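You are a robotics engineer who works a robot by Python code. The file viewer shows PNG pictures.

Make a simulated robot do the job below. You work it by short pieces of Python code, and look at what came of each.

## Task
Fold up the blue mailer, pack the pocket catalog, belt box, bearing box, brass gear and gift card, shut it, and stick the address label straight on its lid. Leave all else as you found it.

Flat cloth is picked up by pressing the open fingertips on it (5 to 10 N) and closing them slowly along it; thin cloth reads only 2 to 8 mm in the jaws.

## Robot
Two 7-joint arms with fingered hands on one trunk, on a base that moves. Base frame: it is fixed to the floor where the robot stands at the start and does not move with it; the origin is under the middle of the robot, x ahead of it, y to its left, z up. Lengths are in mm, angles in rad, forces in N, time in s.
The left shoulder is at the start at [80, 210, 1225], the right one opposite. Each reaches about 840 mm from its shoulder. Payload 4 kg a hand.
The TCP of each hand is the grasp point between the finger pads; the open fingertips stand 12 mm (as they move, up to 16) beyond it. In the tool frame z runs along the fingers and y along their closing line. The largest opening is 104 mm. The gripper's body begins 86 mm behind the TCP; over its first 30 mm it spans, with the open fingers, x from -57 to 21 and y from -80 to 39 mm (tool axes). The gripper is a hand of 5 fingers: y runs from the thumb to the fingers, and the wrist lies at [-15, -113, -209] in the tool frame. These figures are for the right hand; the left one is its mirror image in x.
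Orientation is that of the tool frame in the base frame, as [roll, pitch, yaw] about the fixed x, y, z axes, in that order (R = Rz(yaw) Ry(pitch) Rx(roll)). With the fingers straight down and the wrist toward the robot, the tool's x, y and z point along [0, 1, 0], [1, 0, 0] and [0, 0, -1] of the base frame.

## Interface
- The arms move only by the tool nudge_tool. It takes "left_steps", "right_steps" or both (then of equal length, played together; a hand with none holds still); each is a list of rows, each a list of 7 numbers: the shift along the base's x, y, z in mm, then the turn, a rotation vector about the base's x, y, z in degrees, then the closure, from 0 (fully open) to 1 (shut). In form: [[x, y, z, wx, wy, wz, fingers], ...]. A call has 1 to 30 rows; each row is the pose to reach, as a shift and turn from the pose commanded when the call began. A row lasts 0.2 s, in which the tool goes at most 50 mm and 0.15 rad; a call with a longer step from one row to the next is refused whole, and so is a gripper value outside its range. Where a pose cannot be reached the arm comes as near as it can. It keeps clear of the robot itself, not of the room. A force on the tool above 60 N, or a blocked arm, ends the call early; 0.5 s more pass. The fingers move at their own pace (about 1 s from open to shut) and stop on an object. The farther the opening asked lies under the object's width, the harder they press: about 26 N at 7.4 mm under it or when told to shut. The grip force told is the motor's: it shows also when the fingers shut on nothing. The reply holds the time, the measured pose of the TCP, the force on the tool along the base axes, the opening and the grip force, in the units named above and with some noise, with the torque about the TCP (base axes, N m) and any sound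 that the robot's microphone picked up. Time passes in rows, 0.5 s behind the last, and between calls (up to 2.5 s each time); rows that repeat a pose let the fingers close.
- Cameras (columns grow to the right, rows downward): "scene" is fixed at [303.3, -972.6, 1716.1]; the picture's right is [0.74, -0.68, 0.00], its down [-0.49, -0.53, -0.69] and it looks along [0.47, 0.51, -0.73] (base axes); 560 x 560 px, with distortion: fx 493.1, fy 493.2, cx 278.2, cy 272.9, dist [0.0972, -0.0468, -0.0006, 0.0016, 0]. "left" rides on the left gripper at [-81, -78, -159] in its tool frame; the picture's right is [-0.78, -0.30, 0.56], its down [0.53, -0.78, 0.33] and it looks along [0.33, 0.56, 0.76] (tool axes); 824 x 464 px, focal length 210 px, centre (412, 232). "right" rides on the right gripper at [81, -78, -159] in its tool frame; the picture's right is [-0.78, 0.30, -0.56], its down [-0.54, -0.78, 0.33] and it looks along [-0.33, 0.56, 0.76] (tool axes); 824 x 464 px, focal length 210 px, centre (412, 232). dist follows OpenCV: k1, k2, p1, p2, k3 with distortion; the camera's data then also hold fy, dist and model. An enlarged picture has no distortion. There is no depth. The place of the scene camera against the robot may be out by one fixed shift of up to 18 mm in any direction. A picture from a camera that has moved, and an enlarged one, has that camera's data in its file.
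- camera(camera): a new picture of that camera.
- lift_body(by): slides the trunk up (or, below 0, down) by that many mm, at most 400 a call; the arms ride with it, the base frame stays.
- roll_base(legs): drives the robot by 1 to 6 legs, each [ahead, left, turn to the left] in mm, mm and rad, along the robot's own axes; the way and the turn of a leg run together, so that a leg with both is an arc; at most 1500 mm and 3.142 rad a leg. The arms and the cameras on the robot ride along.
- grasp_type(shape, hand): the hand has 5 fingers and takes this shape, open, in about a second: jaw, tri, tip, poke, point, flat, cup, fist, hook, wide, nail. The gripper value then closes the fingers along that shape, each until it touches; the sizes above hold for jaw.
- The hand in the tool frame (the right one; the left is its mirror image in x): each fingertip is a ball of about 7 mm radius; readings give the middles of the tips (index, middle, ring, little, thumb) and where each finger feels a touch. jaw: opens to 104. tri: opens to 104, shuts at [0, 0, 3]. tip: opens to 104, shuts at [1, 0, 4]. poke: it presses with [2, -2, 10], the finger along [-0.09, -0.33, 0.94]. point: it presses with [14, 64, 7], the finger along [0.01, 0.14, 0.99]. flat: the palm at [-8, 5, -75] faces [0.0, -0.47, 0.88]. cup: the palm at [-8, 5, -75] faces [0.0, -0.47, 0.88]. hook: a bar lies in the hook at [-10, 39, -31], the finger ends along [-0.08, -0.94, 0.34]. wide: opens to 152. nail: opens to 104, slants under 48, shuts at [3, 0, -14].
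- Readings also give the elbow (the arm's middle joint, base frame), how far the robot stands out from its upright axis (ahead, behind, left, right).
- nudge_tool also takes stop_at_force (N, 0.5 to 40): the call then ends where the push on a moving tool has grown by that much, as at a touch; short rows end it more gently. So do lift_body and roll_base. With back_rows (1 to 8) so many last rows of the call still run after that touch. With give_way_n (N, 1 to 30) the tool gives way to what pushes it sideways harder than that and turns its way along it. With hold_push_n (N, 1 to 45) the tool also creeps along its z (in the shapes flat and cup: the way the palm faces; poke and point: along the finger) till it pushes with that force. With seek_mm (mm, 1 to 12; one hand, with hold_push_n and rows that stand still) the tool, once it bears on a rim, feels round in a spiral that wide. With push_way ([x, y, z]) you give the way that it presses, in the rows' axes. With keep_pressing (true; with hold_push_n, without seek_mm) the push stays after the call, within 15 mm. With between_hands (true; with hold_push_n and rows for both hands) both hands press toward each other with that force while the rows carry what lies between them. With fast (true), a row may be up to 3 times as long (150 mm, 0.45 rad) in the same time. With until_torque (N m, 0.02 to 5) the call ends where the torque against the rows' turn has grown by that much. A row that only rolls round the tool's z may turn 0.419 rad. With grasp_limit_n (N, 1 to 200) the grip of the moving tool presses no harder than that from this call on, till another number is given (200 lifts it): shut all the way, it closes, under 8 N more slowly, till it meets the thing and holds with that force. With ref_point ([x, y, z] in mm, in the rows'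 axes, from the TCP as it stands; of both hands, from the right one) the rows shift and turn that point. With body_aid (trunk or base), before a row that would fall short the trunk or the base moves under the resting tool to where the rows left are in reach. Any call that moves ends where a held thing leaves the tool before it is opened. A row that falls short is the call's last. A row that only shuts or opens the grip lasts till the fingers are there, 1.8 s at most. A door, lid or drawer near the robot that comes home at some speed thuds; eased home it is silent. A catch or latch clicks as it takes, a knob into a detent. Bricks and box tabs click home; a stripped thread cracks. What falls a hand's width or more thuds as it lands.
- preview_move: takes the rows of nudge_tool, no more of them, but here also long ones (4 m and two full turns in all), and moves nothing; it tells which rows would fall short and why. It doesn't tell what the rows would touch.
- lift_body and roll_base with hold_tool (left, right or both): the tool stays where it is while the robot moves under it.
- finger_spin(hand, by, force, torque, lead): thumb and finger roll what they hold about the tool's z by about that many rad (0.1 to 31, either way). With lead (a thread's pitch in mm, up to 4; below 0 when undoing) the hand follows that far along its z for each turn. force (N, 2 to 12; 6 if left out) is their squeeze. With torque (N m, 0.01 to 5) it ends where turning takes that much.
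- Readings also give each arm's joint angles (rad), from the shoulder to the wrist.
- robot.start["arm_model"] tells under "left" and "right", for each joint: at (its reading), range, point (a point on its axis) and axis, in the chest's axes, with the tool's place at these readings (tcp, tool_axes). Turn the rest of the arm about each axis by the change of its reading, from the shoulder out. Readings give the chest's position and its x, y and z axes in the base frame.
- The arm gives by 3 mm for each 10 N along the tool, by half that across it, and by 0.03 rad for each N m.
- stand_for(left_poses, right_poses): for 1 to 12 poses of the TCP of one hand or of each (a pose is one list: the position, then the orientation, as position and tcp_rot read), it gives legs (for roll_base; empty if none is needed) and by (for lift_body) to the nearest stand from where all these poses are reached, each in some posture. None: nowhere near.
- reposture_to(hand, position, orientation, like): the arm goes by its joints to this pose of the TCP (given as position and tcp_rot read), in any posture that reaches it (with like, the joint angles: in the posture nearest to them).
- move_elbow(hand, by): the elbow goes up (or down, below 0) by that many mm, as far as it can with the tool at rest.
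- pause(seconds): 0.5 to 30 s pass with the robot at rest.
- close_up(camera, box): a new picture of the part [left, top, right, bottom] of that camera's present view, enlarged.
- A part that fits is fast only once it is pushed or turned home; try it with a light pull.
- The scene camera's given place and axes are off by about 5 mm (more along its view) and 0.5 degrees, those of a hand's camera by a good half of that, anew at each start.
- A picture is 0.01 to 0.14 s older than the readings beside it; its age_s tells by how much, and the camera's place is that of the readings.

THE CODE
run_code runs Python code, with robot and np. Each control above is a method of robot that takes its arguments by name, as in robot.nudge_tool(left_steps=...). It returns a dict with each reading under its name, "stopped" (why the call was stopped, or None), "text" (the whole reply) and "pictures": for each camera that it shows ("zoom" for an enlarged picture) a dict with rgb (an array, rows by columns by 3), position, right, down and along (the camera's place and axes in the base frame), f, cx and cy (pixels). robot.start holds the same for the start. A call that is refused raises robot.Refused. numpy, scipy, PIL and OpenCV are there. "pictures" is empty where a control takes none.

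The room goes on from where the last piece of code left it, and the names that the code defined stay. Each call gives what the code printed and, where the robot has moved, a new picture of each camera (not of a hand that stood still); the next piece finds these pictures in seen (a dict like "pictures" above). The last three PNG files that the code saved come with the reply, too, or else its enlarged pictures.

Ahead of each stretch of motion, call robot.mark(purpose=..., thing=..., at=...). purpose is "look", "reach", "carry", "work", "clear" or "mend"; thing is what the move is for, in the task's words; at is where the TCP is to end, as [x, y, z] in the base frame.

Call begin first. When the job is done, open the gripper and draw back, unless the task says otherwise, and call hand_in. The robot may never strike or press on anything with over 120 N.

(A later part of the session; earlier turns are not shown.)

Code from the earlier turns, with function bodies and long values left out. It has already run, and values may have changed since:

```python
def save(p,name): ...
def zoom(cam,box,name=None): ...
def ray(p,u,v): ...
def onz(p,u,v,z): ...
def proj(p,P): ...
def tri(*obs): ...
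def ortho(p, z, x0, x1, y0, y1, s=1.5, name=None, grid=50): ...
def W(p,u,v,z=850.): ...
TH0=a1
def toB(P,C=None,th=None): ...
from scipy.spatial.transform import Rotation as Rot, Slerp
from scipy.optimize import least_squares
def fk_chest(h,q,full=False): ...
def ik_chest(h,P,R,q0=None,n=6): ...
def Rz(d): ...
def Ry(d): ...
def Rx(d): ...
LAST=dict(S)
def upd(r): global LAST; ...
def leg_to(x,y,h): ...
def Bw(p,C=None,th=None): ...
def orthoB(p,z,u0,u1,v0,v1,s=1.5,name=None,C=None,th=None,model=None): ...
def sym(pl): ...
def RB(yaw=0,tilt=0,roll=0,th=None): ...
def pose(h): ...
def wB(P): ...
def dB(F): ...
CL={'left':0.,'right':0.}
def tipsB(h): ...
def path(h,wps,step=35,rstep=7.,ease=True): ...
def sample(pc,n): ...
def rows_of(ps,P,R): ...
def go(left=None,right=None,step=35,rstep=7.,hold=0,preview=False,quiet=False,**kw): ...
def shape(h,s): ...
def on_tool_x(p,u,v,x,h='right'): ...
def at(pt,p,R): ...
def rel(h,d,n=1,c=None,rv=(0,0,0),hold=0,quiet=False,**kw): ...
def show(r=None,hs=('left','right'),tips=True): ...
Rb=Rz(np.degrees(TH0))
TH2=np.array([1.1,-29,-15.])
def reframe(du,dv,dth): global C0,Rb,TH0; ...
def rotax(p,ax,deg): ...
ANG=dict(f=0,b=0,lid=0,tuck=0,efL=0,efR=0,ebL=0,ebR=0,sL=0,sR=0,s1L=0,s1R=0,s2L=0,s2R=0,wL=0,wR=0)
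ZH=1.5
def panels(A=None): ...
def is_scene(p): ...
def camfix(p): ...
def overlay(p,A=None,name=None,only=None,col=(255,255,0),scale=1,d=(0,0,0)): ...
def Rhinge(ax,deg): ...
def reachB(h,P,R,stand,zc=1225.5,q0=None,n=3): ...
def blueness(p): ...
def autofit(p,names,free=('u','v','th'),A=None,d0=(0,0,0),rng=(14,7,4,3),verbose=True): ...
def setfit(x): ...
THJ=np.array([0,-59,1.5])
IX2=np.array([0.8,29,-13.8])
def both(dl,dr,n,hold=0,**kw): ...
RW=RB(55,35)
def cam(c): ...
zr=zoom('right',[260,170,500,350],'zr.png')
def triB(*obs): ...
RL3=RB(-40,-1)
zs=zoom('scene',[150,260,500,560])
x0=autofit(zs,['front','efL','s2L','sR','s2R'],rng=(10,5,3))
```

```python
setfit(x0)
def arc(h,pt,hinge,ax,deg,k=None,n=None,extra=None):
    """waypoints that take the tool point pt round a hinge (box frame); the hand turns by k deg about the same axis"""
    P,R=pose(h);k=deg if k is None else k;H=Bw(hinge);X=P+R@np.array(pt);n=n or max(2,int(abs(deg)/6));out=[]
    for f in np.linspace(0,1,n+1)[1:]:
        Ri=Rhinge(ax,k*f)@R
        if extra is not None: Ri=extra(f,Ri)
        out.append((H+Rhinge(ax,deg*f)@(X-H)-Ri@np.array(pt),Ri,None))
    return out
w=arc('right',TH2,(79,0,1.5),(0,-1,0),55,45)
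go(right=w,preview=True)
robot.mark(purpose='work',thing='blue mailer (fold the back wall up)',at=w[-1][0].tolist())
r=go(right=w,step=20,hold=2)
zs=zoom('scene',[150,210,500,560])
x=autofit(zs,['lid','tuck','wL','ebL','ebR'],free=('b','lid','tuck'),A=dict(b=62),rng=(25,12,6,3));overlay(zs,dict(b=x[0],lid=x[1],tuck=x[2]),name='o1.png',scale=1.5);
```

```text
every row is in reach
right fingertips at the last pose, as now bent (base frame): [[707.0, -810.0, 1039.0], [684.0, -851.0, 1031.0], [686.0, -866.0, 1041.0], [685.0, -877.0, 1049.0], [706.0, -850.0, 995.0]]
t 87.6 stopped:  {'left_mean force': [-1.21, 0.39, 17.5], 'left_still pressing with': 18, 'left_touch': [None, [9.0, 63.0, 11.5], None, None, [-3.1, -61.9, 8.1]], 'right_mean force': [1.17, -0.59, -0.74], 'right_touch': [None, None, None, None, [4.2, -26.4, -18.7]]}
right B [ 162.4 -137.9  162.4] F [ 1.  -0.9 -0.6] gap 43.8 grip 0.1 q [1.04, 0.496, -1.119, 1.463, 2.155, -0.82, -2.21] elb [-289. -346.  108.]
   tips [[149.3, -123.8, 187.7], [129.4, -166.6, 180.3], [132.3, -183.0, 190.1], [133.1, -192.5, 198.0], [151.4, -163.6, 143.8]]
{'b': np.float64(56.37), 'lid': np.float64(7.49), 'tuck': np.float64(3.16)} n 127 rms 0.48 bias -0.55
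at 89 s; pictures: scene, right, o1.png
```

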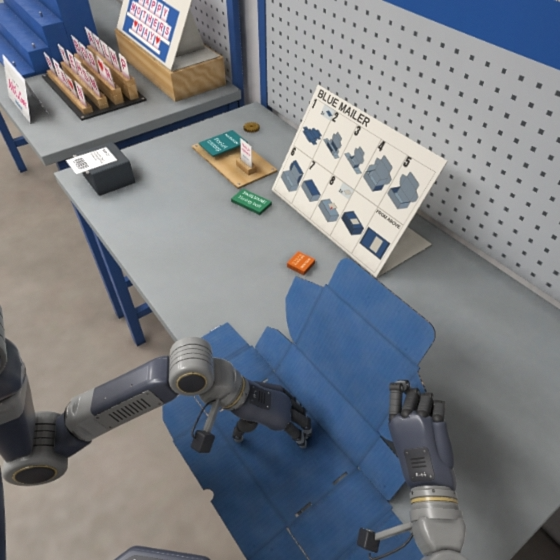

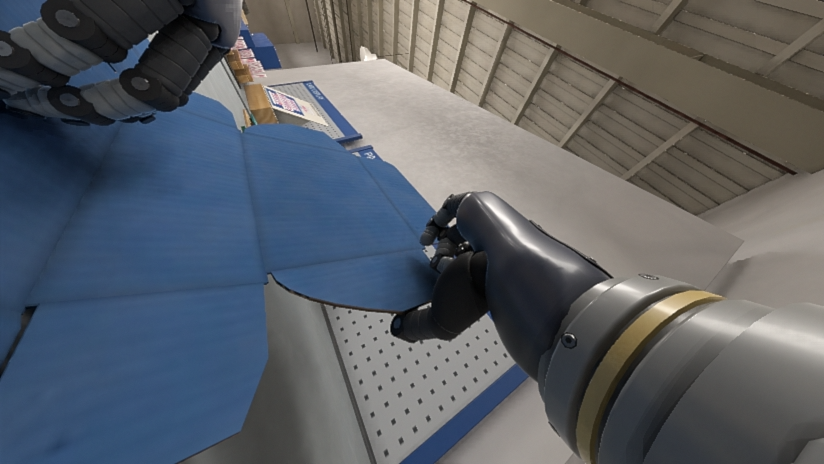

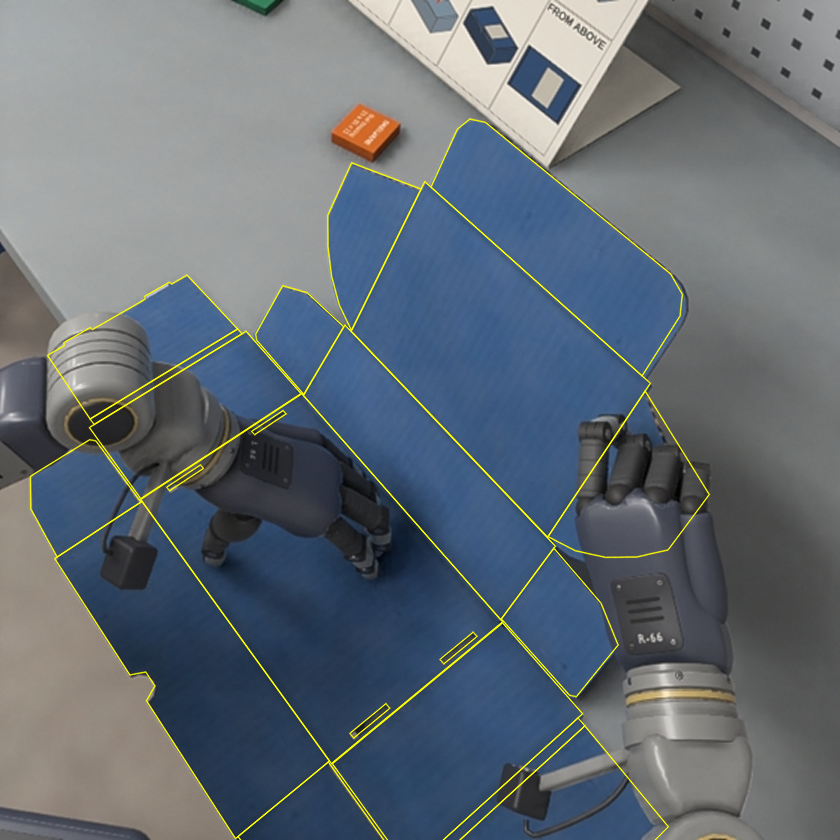

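```python
HP={'thumb':TH2,'index':IX2,'iDIP':(2,41,-24),'iPIP':(5,55,-42),'mPIP':(-12,38,-36),'mDIP':(-10,12,-36),'lPIP':(-42,25,-50),'tIP':(0,-52,-24),'wrist':(-15,-113,-209),'cam':(81,-78,-159)}
def lidpose(phi,k,yaw,tilt=35,r=162.5,v=-163):
    R=Rhinge((0,-1,0),k)@RB(yaw,tilt);a=np.radians(phi)
    p=np.array([79+r*np.cos(a),v,1.5+r*np.sin(a)]);return at(TH2,p,R),R
def chk(P,R,nang):
    a=np.radians(nang);n=np.array([-np.sin(a),0,np.cos(a)]);t=wB(P+R@TH2)
    return {k:(wB(P+R@np.array(v)).round(0).tolist(),round(float((wB(P+R@np.array(v))-t)@n)-8)) for k,v in HP.items()}
t=tipsB('right')[4];print(np.degrees(np.arctan2(t[2]-1.5,t[0]-79)),np.hypot(t[2]-1.5,t[0]-79))
for phi,k,yaw in[(63,45,55),(80,54,70),(97,60,84),(114,64,97)]:
    P,R=lidpose(phi,k,yaw,r=160.5,v=-162);print(phi,chk(P,R,phi+2),reachB('right',P,R,(-420,-10),q0=LAST['right_joint angles']))
```

```text
63.041964650901036 159.6318248441014
63 {'thumb': ([152.0, -162.0, 145.0], -8), 'index': ([149.0, -123.0, 187.0], 13), 'iDIP': ([139.0, -119.0, 199.0], 27), 'iPIP': ([122.0, -116.0, 214.0], 49), 'mPIP': ([137.0, -134.0, 209.0], 32), 'mDIP': ([138.0, -151.0, 188.0], 23), 'lPIP': ([144.0, -167.0, 221.0], 31), 'tIP': ([147.0, -182.0, 131.0], -9), 'wrist': ([10.0, -319.0, 159.0], 127), 'cam': ([-8.0, -217.0, 112.0], 123)} (np.float64(0.0), array([ 0.87,  0.41, -0.82,  1.43,  1.97, -0.95, -2.13]), array([-284., -311.,   95.]))
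80 {'thumb': ([107.0, -162.0, 160.0], -8), 'index': ([91.0, -117.0, 192.0], 13), 'iDIP': ([78.0, -113.0, 201.0], 26), 'iPIP': ([59.0, -111.0, 213.0], 47), 'mPIP': ([78.0, -126.0, 214.0], 28), 'mDIP': ([84.0, -146.0, 198.0], 20), 'lPIP': ([87.0, -154.0, 234.0], 22), 'tIP': ([107.0, -185.0, 150.0], -10), 'wrist': ([-10.0, -337.0, 187.0], 112), 'cam': ([-35.0, -250.0, 118.0], 126)} (np.float64(0.0), array([ 1.05,  0.45, -0.96,  1.55,  1.93, -1.15, -2.22]), array([-298., -330.,  100.]))
97 {'thumb': ([59.0, -162.0, 161.0], -8), 'index': ([34.0, -114.0, 182.0], 14), 'iDIP': ([21.0, -110.0, 189.0], 26), 'iPIP': ([-1.0, -109.0, 197.0], 46), 'mPIP': ([20.0, -121.0, 204.0], 24), 'mDIP': ([31.0, -142.0, 193.0], 15), 'lPIP': ([30.0, -142.0, 230.0], 10), 'tIP': ([64.0, -186.0, 157.0], -12), 'wrist': ([-38.0, -343.0, 214.0], 80), 'cam': ([-65.0, -276.0, 126.0], 120)} (np.float64(0.0), array([ 1.2 ,  0.44, -1.05,  1.69,  1.82, -1.34, -2.26]), array([-316., -335.,   99.]))
114 {'thumb': ([14.0, -162.0, 148.0], -8), 'index': ([-18.0, -114.0, 157.0], 16), 'iDIP': ([-32.0, -110.0, 162.0], 27), 'iPIP': ([-54.0, -110.0, 170.0], 43), 'mPIP': ([-33.0, -118.0, 180.0], 20), 'mDIP': ([-19.0, -139.0, 174.0], 10), 'lPIP': ([-22.0, -133.0, 210.0], -3), 'tIP': ([21.0, -186.0, 149.0], -15), 'wrist': ([-69.0, -339.0, 231.0], 30), 'cam': ([-95.0, -294.0, 130.0], 98)} (np.float64(0.0), array([ 1.41,  0.46, -1.25,  1.84,  1.73, -1.45, -2.31]), array([-341., -347.,  103.]))
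at 89 s; pictures: none, as the robot has not moved
```

```python
w=[(*lidpose(phi,k,yaw,r=160,v=-162.5),None) for phi,k,yaw in[(71,50,61),(80,55,67),(89,60,73),(97,64,78),(106,68,83),(114,72,88)]]
go(right=w,preview=True)
robot.mark(purpose='work',thing='blue mailer (fold the back wall up)',at=w[-1][0].tolist())
r=go(right=w,step=18,hold=2,stop_at_force=None) if False else go(right=w,step=18,hold=2)
zs=zoom('scene',[130,190,480,540])
overlay(zs,dict(b=106,lid=9),name='o1.png',scale=1.5);
```

```text
every row is in reach
right fingertips at the last pose, as now bent (base frame): [[544.0, -785.0, 1010.0], [535.0, -830.0, 1021.0], [534.0, -838.0, 1037.0], [532.0, -843.0, 1049.0], [570.0, -836.0, 998.0]]
t 93.6 stopped:  {'left_mean force': [0.88, -0.28, 18.04], 'left_still pressing with': 18, 'left_touch': [None, [8.4, 62.0, 11.4], None, None, [-3.1, -62.6, 8.4]], 'right_mean force': [1.13, 0.02, 3.33], 'right_touch': [None, None, [-29.0, -8.5, -35.9], None, [3.0, -24.5, -17.5]]}
right B [  10.4 -126.4  151.8] F [0.6 1.4 3.9] gap 44.0 grip 0.0 q [1.662, 0.344, -1.463, 1.834, 1.806, -1.408, -2.543] elb [-369. -314.   93.]
   tips [[-15.7, -110.0, 159.2], [-21.3, -156.1, 170.0], [-22.2, -165.2, 187.2], [-22.4, -168.9, 198.9], [14.3, -159.1, 149.9]]
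at 94 s; pictures: scene, right, o1.png
```

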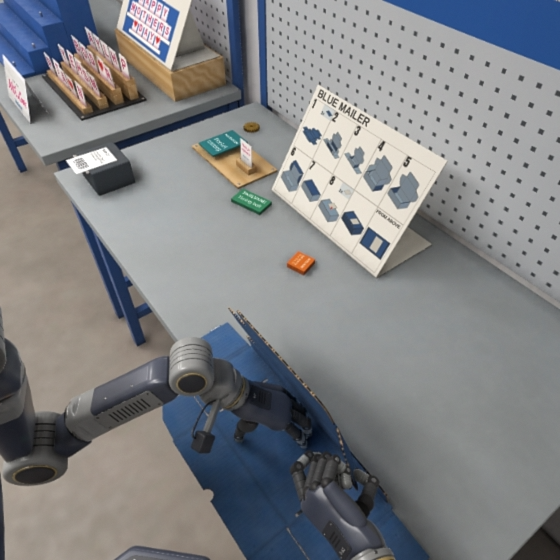

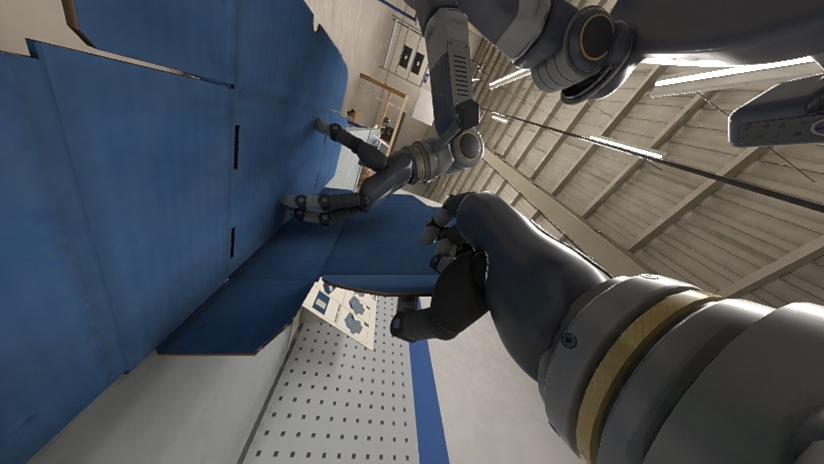

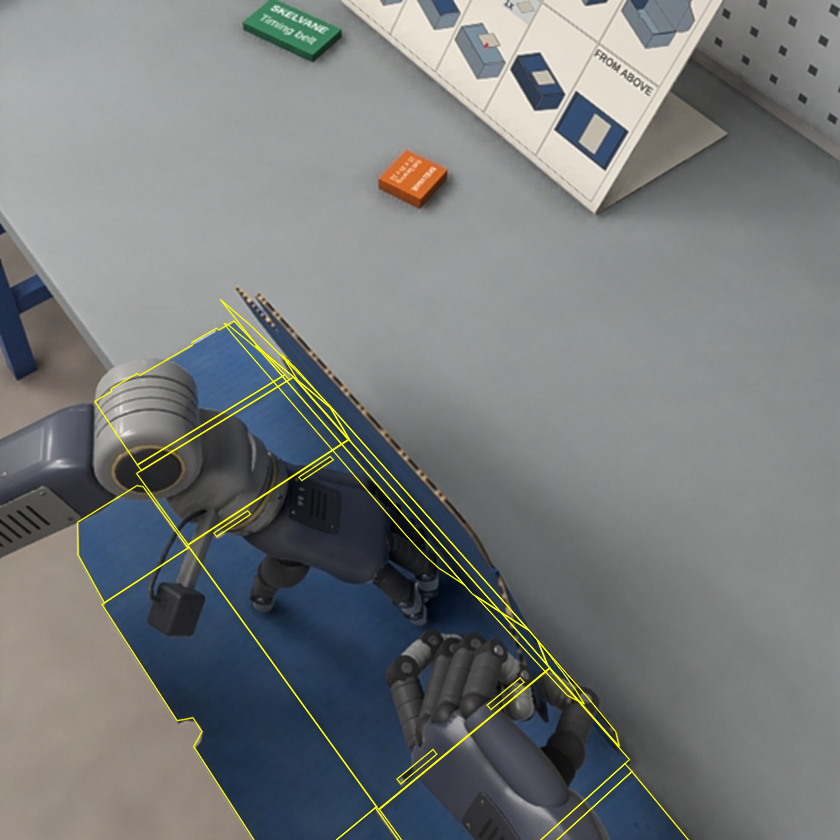

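```python
def ptfit(obs,free,A=None,d0=(0,0,0)):
    A={**ANG,**(A or {})};x=np.array([dict(u=d0[0],v=d0[1],th=d0[2]).get(k,A.get(k)) for k in free],float)
    def f(x):
        D=dict(zip(free,x));_,T=panels({**A,**{k:v for k,v in D.items() if k in A}})
        C=Bw([D.get('u',d0[0]),D.get('v',d0[1]),0]);th=TH0+np.radians(D.get('th',d0[2]));o=[]
        for p,u,v,n,a,b in obs:
            X=Bw((T[n]@np.array([a,b,ZH,1]))[:3],C,th);oo,d=ray(camfix(p),u,v);e=np.cross(X-oo,d);o+=list(e)
        return np.array(o)
    s=least_squares(f,x);print({k:round(float(v),1) for k,v in zip(free,s.x)},'err mm',np.linalg.norm(s.fun.reshape(-1,3),axis=1).round(1));return dict(zip(free,s.x))
pr=seen['right']
ptfit([(pr,157,353,'ebR',84,-191),(pr,255,355,'ebR',138,-191),(pr,322,277,'back',156,-115),(zs,237/1.5,289/1.5,'wL',275,180),(pr,227,279,'base',79,-120),(pr,233,86,'base',-79,-120)],['b','lid','ebR'],dict(b=100,lid=8));
overlay(pr,dict(b=103,lid=8),name='o2.png',scale=1.5);
```

```text
{'b': 108.0, 'lid': -1.1, 'ebR': 3.4} err mm [4.6 4.2 6.2 2.9 5.6 4.1]
at 94 s; pictures: o2.png
```

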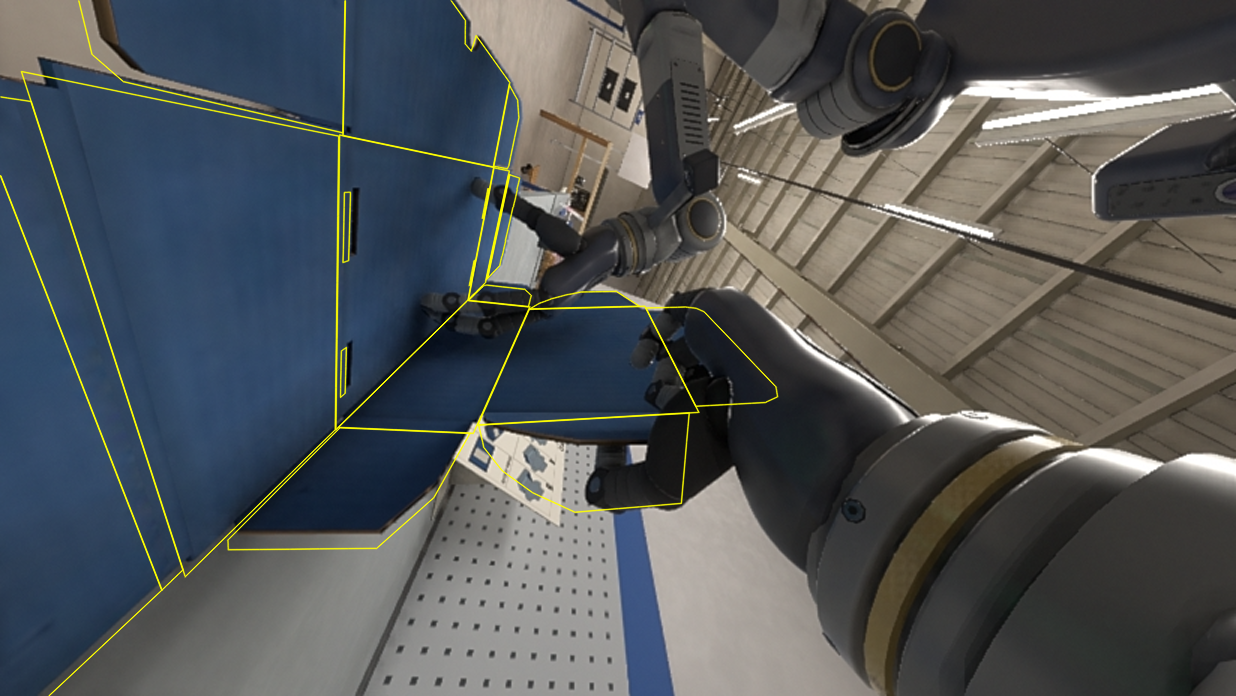

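```python
w=[(*lidpose(phi,k,yaw,r=160,v=-163),None) for phi,k,yaw in[(106,70,83),(97,66,78),(88,62,73)]]
robot.mark(purpose='clear',thing='blue mailer (back wall)',at=w[-1][0].tolist())
r=go(right=w,step=18,hold=2)
zs=zoom('scene',[150,190,500,540])
x=autofit(zs,['lid','tuck','wL','ebL'],free=('b','lid'),A=dict(b=88),rng=(25,12,6,3));overlay(zs,dict(b=x[0],lid=x[1]),name='o1.png',scale=1.5);
```

```text
t 97.2 stopped:  {'left_mean force': [0.56, -0.23, 18.48], 'left_still pressing with': 18, 'left_touch': [None, [8.3, 62.3, 11.4], None, None, [-3.6, -62.6, 8.4]], 'right_mean force': [0.96, -0.22, 0.02]}
right B [  86.4 -134.7  172.2] F [-0.2  0.2  0.2] gap 44.1 grip 0.0 q [1.264, 0.469, -1.211, 1.62, 2.032, -1.148, -2.395] elb [-320. -348.  106.]
   tips [[64.4, -118.6, 188.3], [54.7, -165.3, 188.9], [55.6, -177.6, 202.1], [56.9, -184.8, 213.6], [84.8, -166.0, 160.9]]
{'b': np.float64(85.7), 'lid': np.float64(-0.67)} n 102 rms 0.33 bias -0.76
at 98 s; pictures: scene, right, o1.png
```

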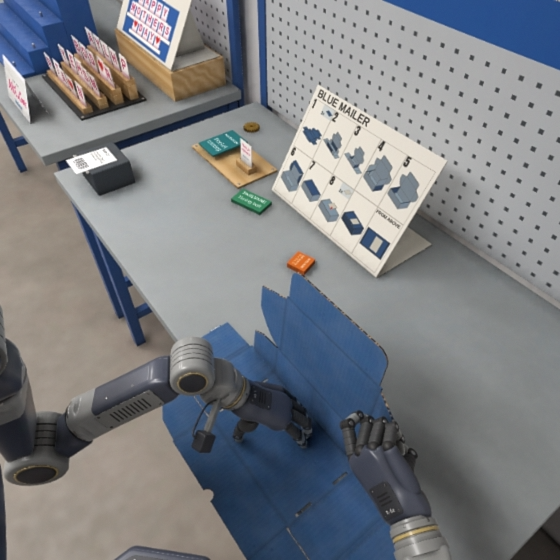

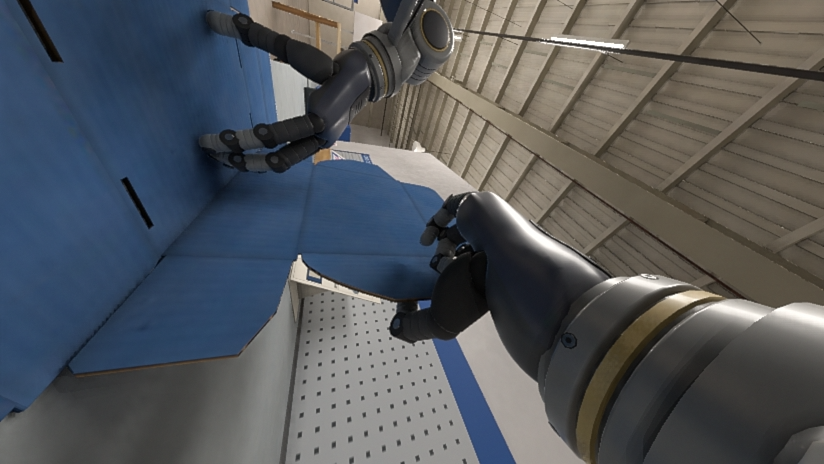

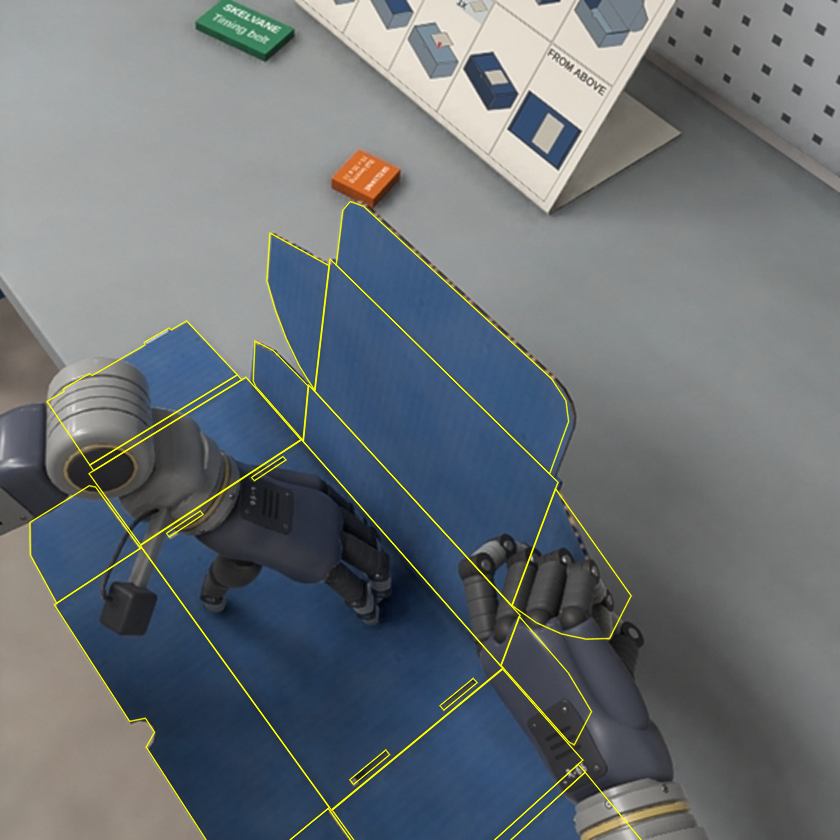

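```python
ANG.update(b=85.7,lid=-0.7,wR=25)
P,R=pose('right');RE=RB(0,0,55)
def ear_pt(e,front=False,side=-1,r=58,z=45,cu=82.5,off=9):
    a=np.radians(e);s=-1 if front else 1
    return [s*(cu-r*np.sin(a)+off*np.cos(a)),side*(119.5+r*np.cos(a)+off*np.sin(a)),z]
Rm=Rot.from_rotvec(0.6*Rot.from_matrix(RE@R.T).as_rotvec()).as_matrix()@R
w=[(P+Rb@np.array([-8,-30,0]),R,None),(P+Rb@np.array([-30,-75,-5]),R,None),(at(IX2,[55,-228,110],Rm),Rm,None),(at(IX2,[100,-212,52],RE),RE,None),(at(IX2,[101,-178,45],RE),RE,None,20)]
go(right=w,preview=True)
for p_,R_,*_ in w: print({k:wB(p_+R_@np.array(v)).round(0).tolist() for k,v in HP.items() if k in('thumb','index','lPIP','wrist','cam')})
robot.mark(purpose='reach',thing='blue mailer (back right ear)',at=w[-1][0].tolist())
r=go(right=w,step=30)
```

```text
every row is in reach
right fingertips at the last pose, as now bent (base frame): [[654.0, -860.0, 895.0], [618.0, -890.0, 906.0], [614.0, -906.0, 899.0], [612.0, -917.0, 893.0], [596.0, -856.0, 896.0]]
{'thumb': [77.0, -195.0, 161.0], 'index': [56.0, -149.0, 189.0], 'lPIP': [48.0, -185.0, 232.0], 'wrist': [-38.0, -372.0, 181.0], 'cam': [-55.0, -289.0, 105.0]}
{'thumb': [55.0, -240.0, 156.0], 'index': [34.0, -194.0, 184.0], 'lPIP': [26.0, -230.0, 227.0], 'wrist': [-60.0, -417.0, 176.0], 'cam': [-77.0, -334.0, 100.0]}
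{'thumb': [15.0, -249.0, 73.0], 'index': [55.0, -228.0, 110.0], 'lPIP': [67.0, -282.0, 121.0], 'wrist': [-102.0, -408.0, 149.0], 'cam': [-122.0, -297.0, 164.0]}
{'thumb': [42.0, -213.0, 53.0], 'index': [100.0, -212.0, 52.0], 'lPIP': [96.0, -266.0, 38.0], 'wrist': [-42.0, -381.0, 151.0], 'cam': [-7.0, -285.0, 201.0]}
{'thumb': [43.0, -179.0, 46.0], 'index': [101.0, -178.0, 45.0], 'lPIP': [97.0, -232.0, 31.0], 'wrist': [-41.0, -347.0, 144.0], 'cam': [-6.0, -251.0, 194.0]}
t 106.5 stopped:  {'left_still pressing with': 18, 'left_touch': [None, [8.6, 61.6, 11.3], None, None, [-3.9, -62.6, 8.4]]}
right B [  69.4 -168.7   36. ] F [-0.4 -0.3  0.2] gap 44.0 grip 0.1 q [1.44, 0.6, -1.555, 1.564, 1.506, -0.845, 0.087] elb [-342. -387.  125.]
   tips [[98.4, -178.6, 44.2], [65.7, -211.5, 55.5], [61.9, -227.7, 48.4], [61.3, -239.4, 41.5], [40.0, -180.8, 46.0]]
at 107 s; pictures: scene, right
```

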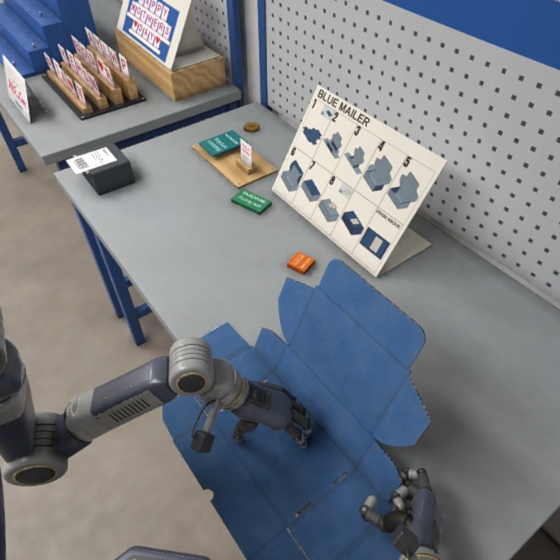

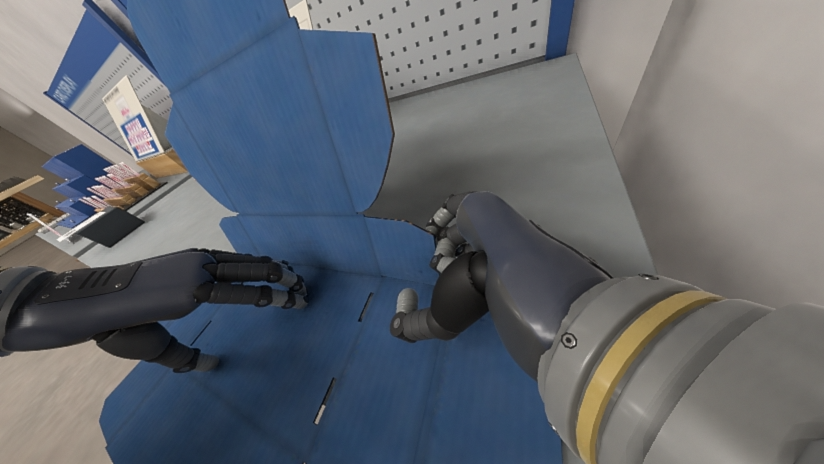

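```python
zs=zoom('scene',[150,190,500,540])
x=autofit(zs,['lid','tuck','wL','ebL','wR','ebR'],free=('b','lid','wR','tuck'),A=dict(b=70,wR=5),rng=(25,12,6,3));overlay(zs,dict(b=x[0],lid=x[1],wR=x[2],tuck=x[3]),name='o1.png',scale=1.5);
zr=zoom('right',[300,160,520,320],'zr.png')
```

```text
{'b': np.float64(69.75), 'lid': np.float64(-2.83), 'wR': np.float64(12.18), 'tuck': np.float64(2.04)} n 158 rms 0.64 bias -0.53
at 111 s; pictures: o1.png, zr.png
```

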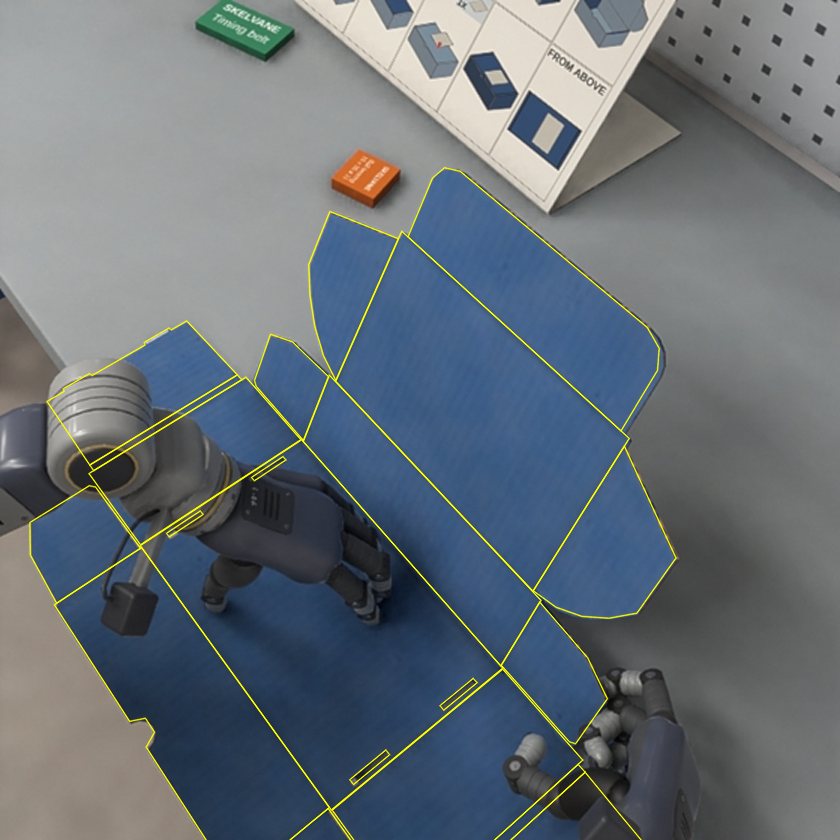

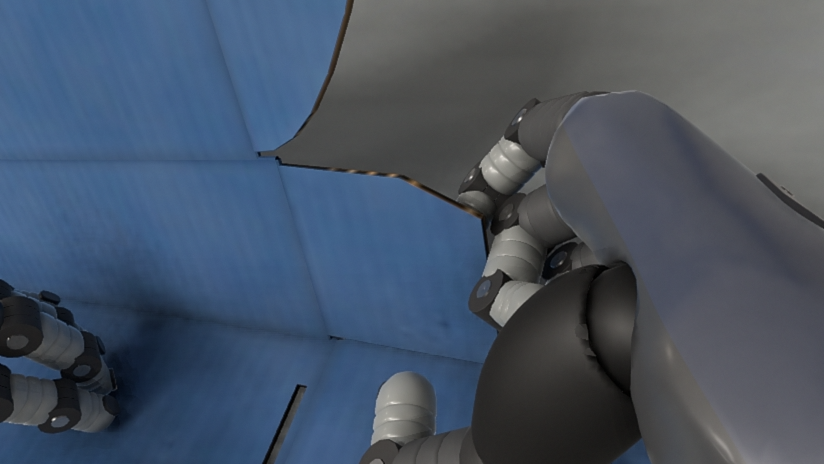

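```python
ANG.update(b=69.7,lid=-2.5,wR=12)
HP.update({'iMCP':(24,22,-80),'body':(24,-40,-110),'lside':(-58,20,-70),'tMCP':(14,-45,-62)})
def bpush(b,v=-92,r=62,off=14,yaw=98,tilt=32):
    R=Rhinge((0,-1,0),b-90)@RB(yaw,tilt);a=np.radians(b)
    p=np.array([79+r*np.cos(a)+off*np.sin(a),v,1.5+r*np.sin(a)-off*np.cos(a)]);return at(IX2,p,R),R
for b in(65,70,100,133):
    P,R=bpush(b);a=np.radians(b);n=np.array([-np.sin(a),0,np.cos(a)]);t_=np.array([np.cos(a),0,np.sin(a)])
    print(b,{k:(round((wB(P+R@np.array(v))-[79,0,1.5])@t_),round(wB(P+R@np.array(v))[1]),round((wB(P+R@np.array(v))-[79,0,1.5])@n),round(wB(P+R@np.array(v))[2])) for k,v in HP.items()})
    for st,zc in[((-420,-10),1225),((-420,-10),1165),((-385,-30),1225)]: print('  ',reachB('right',P,R,st,zc,q0=LAST['right_joint angles']))
for lean in(0,42):
    RL=Rhinge((0,-1,0),lean)@RB(-90,1.5)
    for st,zc in[((-420,-10),1225),((-420,-10),1165),((-385,-30),1225)]: print(lean,reachB('left',at(THJ,[-3,104,9],RL),RL,st,zc,q0=LAST['left_joint angles']))
```

```text
65 {'thumb': (32, -141, -21, 22), 'index': (62, -92, -14, 52), 'iDIP': (77, -87, -12, 66), 'iPIP': (100, -86, -9, 88), 'mPIP': (86, -94, -27, 68), 'mDIP': (72, -116, -28, 55), 'lPIP': (91, -108, -60, 58), 'tIP': (28, -165, -25, 16), 'wrist': (152, -311, -61, 114), 'cam': (128, -269, 42, 136), 'iMCP': (114, -136, 3, 107), 'body': (107, -204, -6, 96), 'lside': (105, -121, -77, 64), 'tMCP': (64, -181, -13, 54)}
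   (np.float64(8.1), array([ 0.18,  1.1 , -0.31,  0.05,  1.43, -1.83, -1.66]), array([ -90., -272.,  222.]))
   (np.float64(0.0), array([ 0.3 ,  1.11, -0.83,  0.32,  1.97, -1.82, -1.45]), array([ -97., -310.,  169.]))
   (np.float64(0.0), array([ 0.35,  0.95, -0.96,  0.46,  2.01, -1.71, -1.49]), array([ -91., -337.,  192.]))
70 {'thumb': (32, -141, -21, 25), 'index': (62, -92, -14, 55), 'iDIP': (77, -87, -12, 70), 'iPIP': (100, -86, -9, 92), 'mPIP': (86, -94, -27, 73), 'mDIP': (72, -116, -28, 59), 'lPIP': (91, -108, -60, 66), 'tIP': (28, -165, -25, 19), 'wrist': (152, -311, -61, 124), 'cam': (128, -269, 42, 137), 'iMCP': (114, -136, 3, 110), 'body': (107, -204, -6, 100), 'lside': (105, -121, -77, 74), 'tMCP': (64, -181, -13, 57)}
   (np.float64(0.0), array([ 0.22,  1.07, -0.63,  0.15,  1.73, -1.8 , -1.69]), array([ -96., -286.,  218.]))
   (np.float64(0.0), array([ 0.38,  1.08, -0.96,  0.49,  2.05, -1.75, -1.45]), array([-109., -331.,  164.]))
   (np.float64(0.0), array([ 0.44,  0.94, -1.06,  0.6 ,  2.06, -1.64, -1.51]), array([-102., -355.,  190.]))
100 {'thumb': (32, -141, -21, 37), 'index': (62, -92, -14, 65), 'iDIP': (77, -87, -12, 79), 'iPIP': (100, -86, -9, 101), 'mPIP': (86, -94, -27, 91), 'mDIP': (72, -116, -28, 77), 'lPIP': (91, -108, -60, 101), 'tIP': (28, -165, -25, 33), 'wrist': (152, -311, -61, 162), 'cam': (128, -269, 42, 121), 'iMCP': (114, -136, 3, 114), 'body': (107, -204, -6, 108), 'lside': (105, -121, -77, 118), 'tMCP': (64, -181, -13, 66)}
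   (np.float64(0.0), array([ 0.71,  0.92, -1.26,  0.97,  2.07, -1.4 , -1.83]), array([-177., -387.,  189.]))
   (np.float64(0.0), array([ 0.73,  0.97, -1.17,  1.1 ,  2.04, -1.44, -1.66]), array([-175., -395.,  138.]))
   (np.float64(0.0), array([ 0.81,  0.84, -1.31,  1.17,  2.  , -1.34, -1.75]), array([-171., -412.,  171.]))
133 {'thumb': (32, -141, -21, 39), 'index': (62, -92, -14, 56), 'iDIP': (77, -87, -12, 66), 'iPIP': (100, -86, -9, 80), 'mPIP': (86, -94, -27, 83), 'mDIP': (72, -116, -28, 73), 'lPIP': (91, -108, -60, 108), 'tIP': (28, -165, -25, 39), 'wrist': (152, -311, -61, 154), 'cam': (128, -269, 42, 67), 'iMCP': (114, -136, 3, 83), 'body': (107, -204, -6, 84), 'lside': (105, -121, -77, 131), 'tMCP': (64, -181, -13, 57)}
   (np.float64(0.0), array([ 1.09,  0.78, -1.49,  1.39,  1.98, -1.12, -2.27]), array([-263., -414.,  160.]))
   (np.float64(0.0), array([ 1.08,  0.83, -1.39,  1.52,  1.95, -1.16, -2.09]), array([-257., -422.,  111.]))
   (np.float64(0.0), array([ 1.2 ,  0.78, -1.65,  1.54,  1.97, -1.02, -2.23]), array([-251., -443.,  162.]))
0 (np.float64(0.0), array([ 0.48,  0.46, -0.79,  1.6 ,  0.96, -1.63, -1.08]), array([-243.,  269.,   99.]))
0 (np.float64(0.0), array([ 0.44,  0.57, -0.74,  1.68,  1.04, -1.73, -0.93]), array([-213.,  277.,   54.]))
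0 (np.float64(0.0), array([ 0.93,  0.61, -1.37,  1.74,  1.18, -1.44, -0.96]), array([-223.,  328.,  126.]))
42 (np.float64(0.0), array([-0.44, -0.18,  0.23,  1.99,  0.64, -1.06, -1.7 ]), array([-411.,  228.,   82.]))
42 (np.float64(0.0), array([-0.55, -0.08,  0.36,  2.13,  0.58, -1.27, -1.57]), array([-382.,  217.,   16.]))
42 (np.float64(0.0), array([-0.52, -0.34,  0.32,  2.09,  0.71, -1.01, -1.72]), array([-414.,  235.,   98.]))
at 111 s; pictures: none, as the robot has not moved
```

```python
def slerp(Ra,Rb_,f): return Rot.from_rotvec(f*Rot.from_matrix(Rb_@Ra.T).as_rotvec()).as_matrix()@Ra
def bp(b,v=-90): return bpush(b,v=v,r=68,off=13,yaw=104,tilt=29)
def Llean(lean,t): return Rhinge((-1,0,0),t)@Rhinge((0,-1,0),lean)@RB(-90,0)
robot.mark(purpose='reach',thing='blue mailer (back wall)',at=bp(64)[0].tolist())
r=upd(robot.lift_body(by=-50,hold_tool='both'));show(r,tips=False)
RL=Llean(42,3.5);P,R=pose('right');Pe,Re=bp(61,-215)
Lw=[(pose('left')[0]+[0,0,14],None,0.),(at(THJ,[-3,104,26],RL),RL,0.),(at(THJ,[-3,104,16],RL),RL,0.)]
Rw=[(at(IX2,[100,-218,52],R),R,None),(at(IX2,[125,-232,72],slerp(R,Re,.5)),slerp(R,Re,.5),None),(Pe,Re,None),(*bp(61,-90),None)]
go(Lw,Rw,preview=True)
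for p_,R_,*_ in Rw: print({k:wB(p_+R_@np.array(v)).round(0).tolist() for k,v in HP.items() if k in('thumb','tIP','index','iMCP','wrist','cam')})
```

```text
t 112.9 stopped:  {'left_still pressing with': 18, 'left_touch': [None, [8.1, 62.3, 12.1], None, None, [-4.7, -63.2, 8.4]]}
left B [-16.3   7.9  10.7] F [-0.4  1.4 19.7] gap 90.8 grip 0.0 q [-0.23, 0.159, -0.188, 2.039, 0.188, -1.534, -0.209] elb [-308.  201.   28.]
right B [  69.9 -168.6   36. ] F [ 0.4 -0.3  0.9] gap 44.0 grip 0.1 q [1.412, 0.689, -1.513, 1.672, 1.485, -0.869, 0.255] elb [-333. -409.   94.]
right hand would fall short: row 12, 13, 14, 15, 16, 17, 18 (row 12: joint 4 at its end (1 is at the shoulder); short by 5.0 mm and 0.105 rad; the last pose is in reach with the trunk moved by -100.0 mm; with body_aid the robot looks for a place from which the rows are in reach)
left fingertips at the last pose, as now bent (base frame): [[561.0, -684.0, 858.0], [575.0, -686.0, 869.0], [585.0, -686.0, 882.0], [583.0, -683.0, 907.0], [572.0, -569.0, 860.0]]
right fingertips at the last pose, as now bent (base frame): [[686.0, -774.0, 905.0], [707.0, -817.0, 907.0], [724.0, -822.0, 904.0], [737.0, -824.0, 903.0], [679.0, -824.0, 875.0]]
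{'thumb': [42.0, -218.0, 53.0], 'index': [100.0, -218.0, 52.0], 'tIP': [19.0, -226.0, 57.0], 'wrist': [-43.0, -386.0, 151.0], 'cam': [-7.0, -291.0, 201.0], 'iMCP': [93.0, -259.0, 109.0]}
{'thumb': [83.0, -268.0, 53.0], 'index': [125.0, -232.0, 72.0], 'tIP': [70.0, -288.0, 50.0], 'wrist': [97.0, -466.0, 127.0], 'cam': [48.0, -378.0, 180.0], 'iMCP': [128.0, -278.0, 126.0]}
{'thumb': [121.0, -265.0, 25.0], 'index': [123.0, -215.0, 55.0], 'tIP': [125.0, -288.0, 19.0], 'wrist': [232.0, -424.0, 111.0], 'cam': [126.0, -394.0, 139.0], 'iMCP': [138.0, -258.0, 109.0]}
{'thumb': [121.0, -140.0, 25.0], 'index': [123.0, -90.0, 55.0], 'tIP': [125.0, -163.0, 19.0], 'wrist': [232.0, -299.0, 111.0], 'cam': [126.0, -269.0, 139.0], 'iMCP': [138.0, -133.0, 109.0]}
at 114 s; pictures: scene
```

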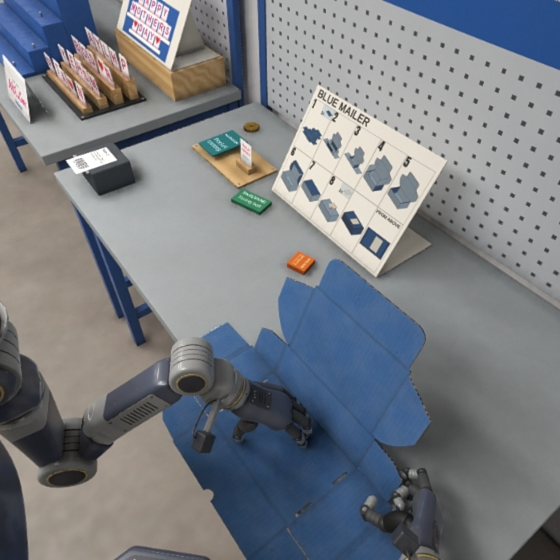

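```python
def rep(P,R,b,keys=('thumb','tIP','index','iPIP','iMCP','body','wrist','cam')):
    a=np.radians(b);n=np.array([-np.sin(a),0,np.cos(a)]);t_=np.array([np.cos(a),0,np.sin(a)])
    print({k:(round((wB(P+R@np.array(HP[k]))-[79,0,1.5])@t_),round(wB(P+R@np.array(HP[k]))[1]),round((wB(P+R@np.array(HP[k]))-[79,0,1.5])@n),round(wB(P+R@np.array(HP[k]))[2])) for k in keys})
P,R=pose('right')
e1=bpush(70,v=-208,r=66,off=22,yaw=62,tilt=30);e2=bpush(70,v=-160,r=68,off=24,yaw=88,tilt=30);e3=bpush(70,v=-90,r=68,off=24,yaw=94,tilt=30)
Rw=[(at(IX2,[101,-210,50],R),R,None),(*e1,None),(*e2,None),(*e3,None)]
for p_,R_,*_ in Rw: rep(p_,R_,69.7)
push=[(*bpush(b,v=-90,r=68,off=o,yaw=y,tilt=29),None) for b,o,y in[(76,18,98),(83,14,102),(90,13,104),(98,13,104),(106,13,104),(114,13,104),(122,13,104),(128,13,104),(134,13,104)]]
go(Lw,Rw,preview=True);go(right=Rw+push,preview=True);
```

```text
{'thumb': (34, -210, 51, 51), 'tIP': (30, -218, 74, 55), 'index': (53, -210, -4, 50), 'iPIP': (80, -231, -21, 69), 'iMCP': (104, -251, 23, 107), 'body': (99, -275, 87, 124), 'wrist': (97, -378, 164, 149), 'cam': (156, -283, 148, 199)}
{'thumb': (38, -253, 2, 38), 'tIP': (34, -275, 13, 38), 'index': (66, -208, -22, 56), 'iPIP': (104, -199, -22, 91), 'iMCP': (120, -232, 17, 120), 'body': (115, -292, 50, 126), 'wrist': (164, -410, 68, 179), 'cam': (138, -316, 127, 175)}
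{'thumb': (40, -211, -22, 32), 'tIP': (36, -235, -22, 28), 'index': (68, -160, -24, 57), 'iPIP': (106, -151, -20, 94), 'iMCP': (122, -198, 1, 116), 'body': (117, -267, 4, 112), 'wrist': (166, -381, -31, 147), 'cam': (140, -322, 63, 154)}
{'thumb': (40, -141, -27, 30), 'tIP': (36, -165, -30, 25), 'index': (68, -90, -24, 57), 'iPIP': (106, -82, -19, 94), 'iMCP': (122, -131, -3, 115), 'body': (117, -199, -8, 108), 'wrist': (166, -309, -54, 139), 'cam': (140, -260, 45, 149)}
every row is in reach
left fingertips at the last pose, as now bent (base frame): [[561.0, -684.0, 858.0], [575.0, -686.0, 869.0], [585.0, -686.0, 882.0], [583.0, -683.0, 907.0], [572.0, -569.0, 860.0]]
right fingertips at the last pose, as now bent (base frame): [[688.0, -774.0, 908.0], [700.0, -820.0, 915.0], [716.0, -827.0, 915.0], [729.0, -832.0, 916.0], [677.0, -825.0, 880.0]]
every row is in reach
right fingertips at the last pose, as now bent (base frame): [[605.0, -767.0, 910.0], [606.0, -808.0, 933.0], [613.0, -812.0, 949.0], [619.0, -813.0, 961.0], [628.0, -820.0, 899.0]]
at 116 s; pictures: scene
```

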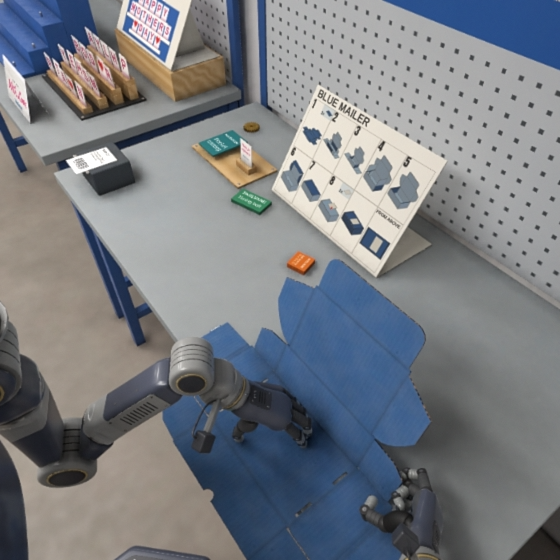

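```python
e2=bpush(70,v=-160,r=68,off=28,yaw=88,tilt=30);e3=bpush(70,v=-90,r=68,off=26,yaw=94,tilt=30)
Rw=[(at(IX2,[101,-210,50],R),R,None),(*e1,None),(*e2,None),(*e3,None)]
r=go(Lw,Rw,step=30)
robot.mark(purpose='work',thing='blue mailer (hold its base down)',at=at(THJ,[-3,104,9],RL).tolist())
r=rel('left',[0,0,-5],n=2,hold=3,hold_push_n=20,push_way=[0,0,-1],keep_pressing=True)
```

```text
t 122.3 stopped:  {'left_touch': [[-9.8, 63.2, 8.0], None, None, None, [-4.9, -60.2, 6.4]]}
left B [-6.8 48.9 12.6] F [-0.5  0.6  2.4] gap 95.7 grip 0.2 q [-0.091, -0.152, -0.077, 2.15, 0.553, -1.22, -1.592] elb [-401.  213.   31.]
   tips [[-8.7, -9.7, 8.6], [5.5, -9.6, 18.9], [15.6, -9.5, 31.5], [14.1, -6.5, 56.8], [-7.1, 109.1, 9.4]]
right B [ 119.5 -107.8   27.5] F [ 0.3 -0.4 -0.9] gap 44.0 grip 0.0 q [0.401, 1.093, -1.072, 0.534, 2.101, -1.648, -1.422] elb [-107. -339.  179.]
   tips [[125.9, -89.0, 52.3], [142.4, -133.1, 60.1], [159.2, -139.8, 60.5], [172.6, -142.2, 60.6], [120.4, -141.1, 26.2]]
t 124.4 stopped:  {'left_mean force': [-4.88, 0.43, 20.76], 'left_still pressing with': 20, 'left_touch': [[-6.9, 61.4, 7.7], None, None, None, [-0.5, -67.1, 5.4]], 'right_mean force': [0.04, 0.01, -0.13]}
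left B [-7.9 47.6 10. ] F [-3.5  0.8 23.8] gap 94.7 grip 0.1 q [-0.089, -0.169, -0.072, 2.142, 0.578, -1.187, -1.623] elb [-407.  209.   31.]
   tips [[-7.3, -9.8, 7.7], [4.0, -10.9, 17.2], [13.9, -10.7, 30.0], [11.9, -7.4, 55.3], [-6.4, 108.4, 7.8]]
at 125 s; pictures: scene, right, left
```

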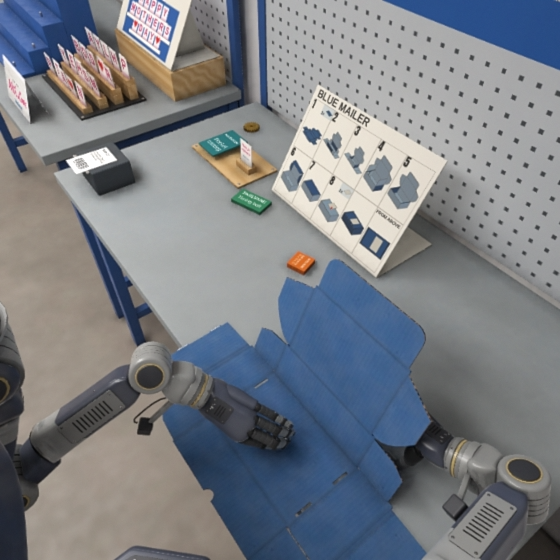

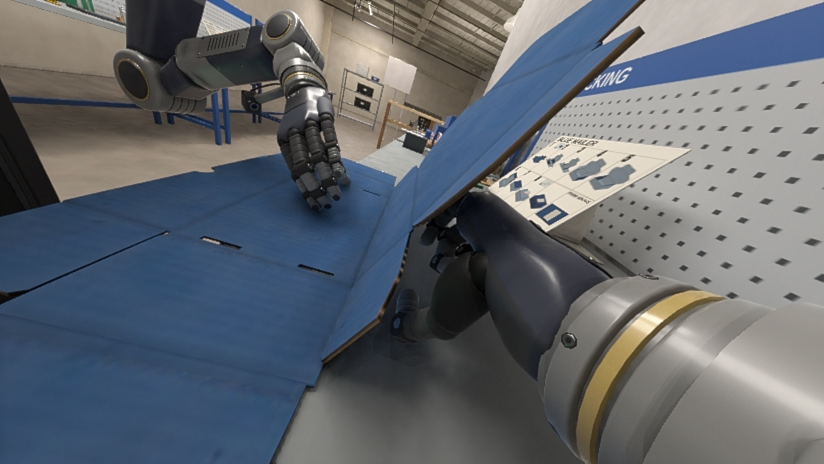

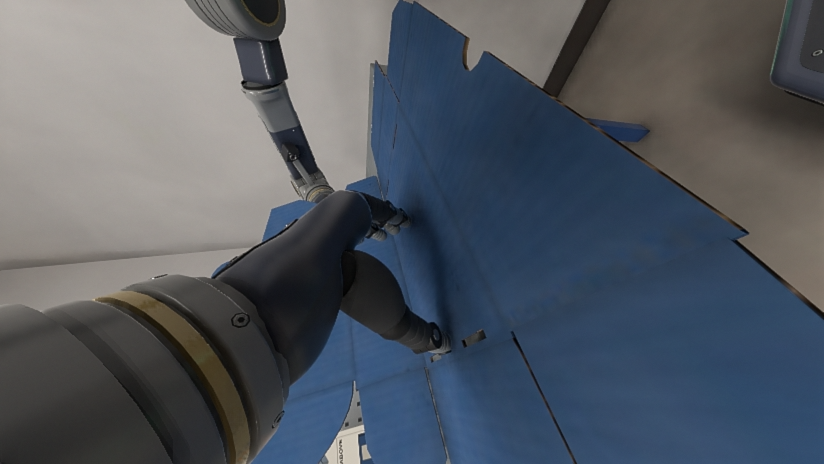

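```python
def cmdpose(h):
    P,R=pose(h);F=np.array(LAST.get(h+'_wrist_force'),float)
    if np.linalg.norm(F)<2.0: return P,R
    f=R.T@F;T=np.array(LAST[h+'_ft_torque'],float)
    return P-R@(f*np.array([.15,.15,.3])),Rot.from_rotvec(-0.03*T).as_matrix()@R
_path=path
def path(h,wps,step=35,rstep=7.):
    P,R=cmdpose(h);c=CL[h];pts=[(P,R,c)];cost=[0.]
    for w in wps:
        P2=P if w[0] is None else np.array(w[0],float);R2=R if w[1] is None else w[1];c2=c if w[2] is None else w[2]
        s=w[3] if len(w)>3 else step
        ang=np.degrees(np.linalg.norm(Rot.from_matrix(R2@R.T).as_rotvec()))
        k=max(np.linalg.norm(P2-P)/s,ang/rstep,abs(c2-c)/0.25,1e-3)
        pts.append((P2,R2,c2));cost.append(cost[-1]+k);P,R,c=P2,R2,c2
    return pts,np.array(cost)
def go(left=None,right=None,step=35,rstep=7.,hold=0,preview=False,quiet=False,tips=True,**kw):
    pcs={h:path(h,w,step,rstep) for h,w in(('left',left),('right',right)) if w}
    n=max(1,int(np.ceil(max(pc[1][-1] for pc in pcs.values())-1e-6)))
    ps={h:sample(pc,n) for h,pc in pcs.items()}
    for h in ps: ps[h]+= [ps[h][-1]]*hold
    n+=hold
    ref={h:cmdpose(h) for h in ps}
    if preview:
        idx=np.unique(np.linspace(0,n-1,min(n,30)).round().astype(int))
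        r=robot.preview_move(**{h+'_steps':rows_of([ps[h][i] for i in idx],*ref[h]) for h in ps});print('preview n=%d:'%n,' | '.join(l for l in r['text'].split('\n') if 'fingertips at' not in l));return r
    for i in range(0,n,30):
        r=upd(robot.nudge_tool(**{h+'_steps':rows_of(ps[h][i:i+30],*ref[h]) for h in ps},**kw))
        for h in ps: 
            ref[h]=ps[h][min(i+29,n-1)][:2];CL[h]=ps[h][min(i+29,n-1)][2]
        if r['stopped']: break
    if not quiet: show(r,list(ps),tips)
    return r
robot.mark(purpose='work',thing='blue mailer (overfold the back wall)',at=push[-1][0].tolist())
r=go(right=push,step=14,rstep=5.5,hold=3)
zs=zoom('scene',[100,210,450,560])
overlay(zs,dict(b=130,lid=3),name='o1.png',scale=1.5);overlay(seen['right'],dict(b=130,lid=3),name='o2.png',scale=1.3);
```

```text
t 128.9 stopped:  {'left_mean force': [-0.64, -0.89, 18.96], 'left_still pressing with': 20, 'left_touch': [[-10.3, 62.1, 7.9], None, None, None, [-1.5, -64.7, 7.4]], 'right_mean force': [1.33, 0.3, 3.24], 'right_touch': [[10.4, 51.5, -49.0], None, None, None, None]}
right B [  64.6 -107.2   47.2] F [0.7 1.  2.4] gap 43.9 grip 0.0 q [0.99, 0.73, -1.204, 1.569, 1.7, -1.312, -2.005] elb [-252. -391.   94.]
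   tips [[42.9, -88.9, 61.4], [48.0, -130.1, 85.0], [55.5, -134.1, 100.9], [61.5, -134.4, 113.2], [69.9, -139.8, 51.5]]
at 130 s; pictures: scene, right, o1.png, o2.png
```

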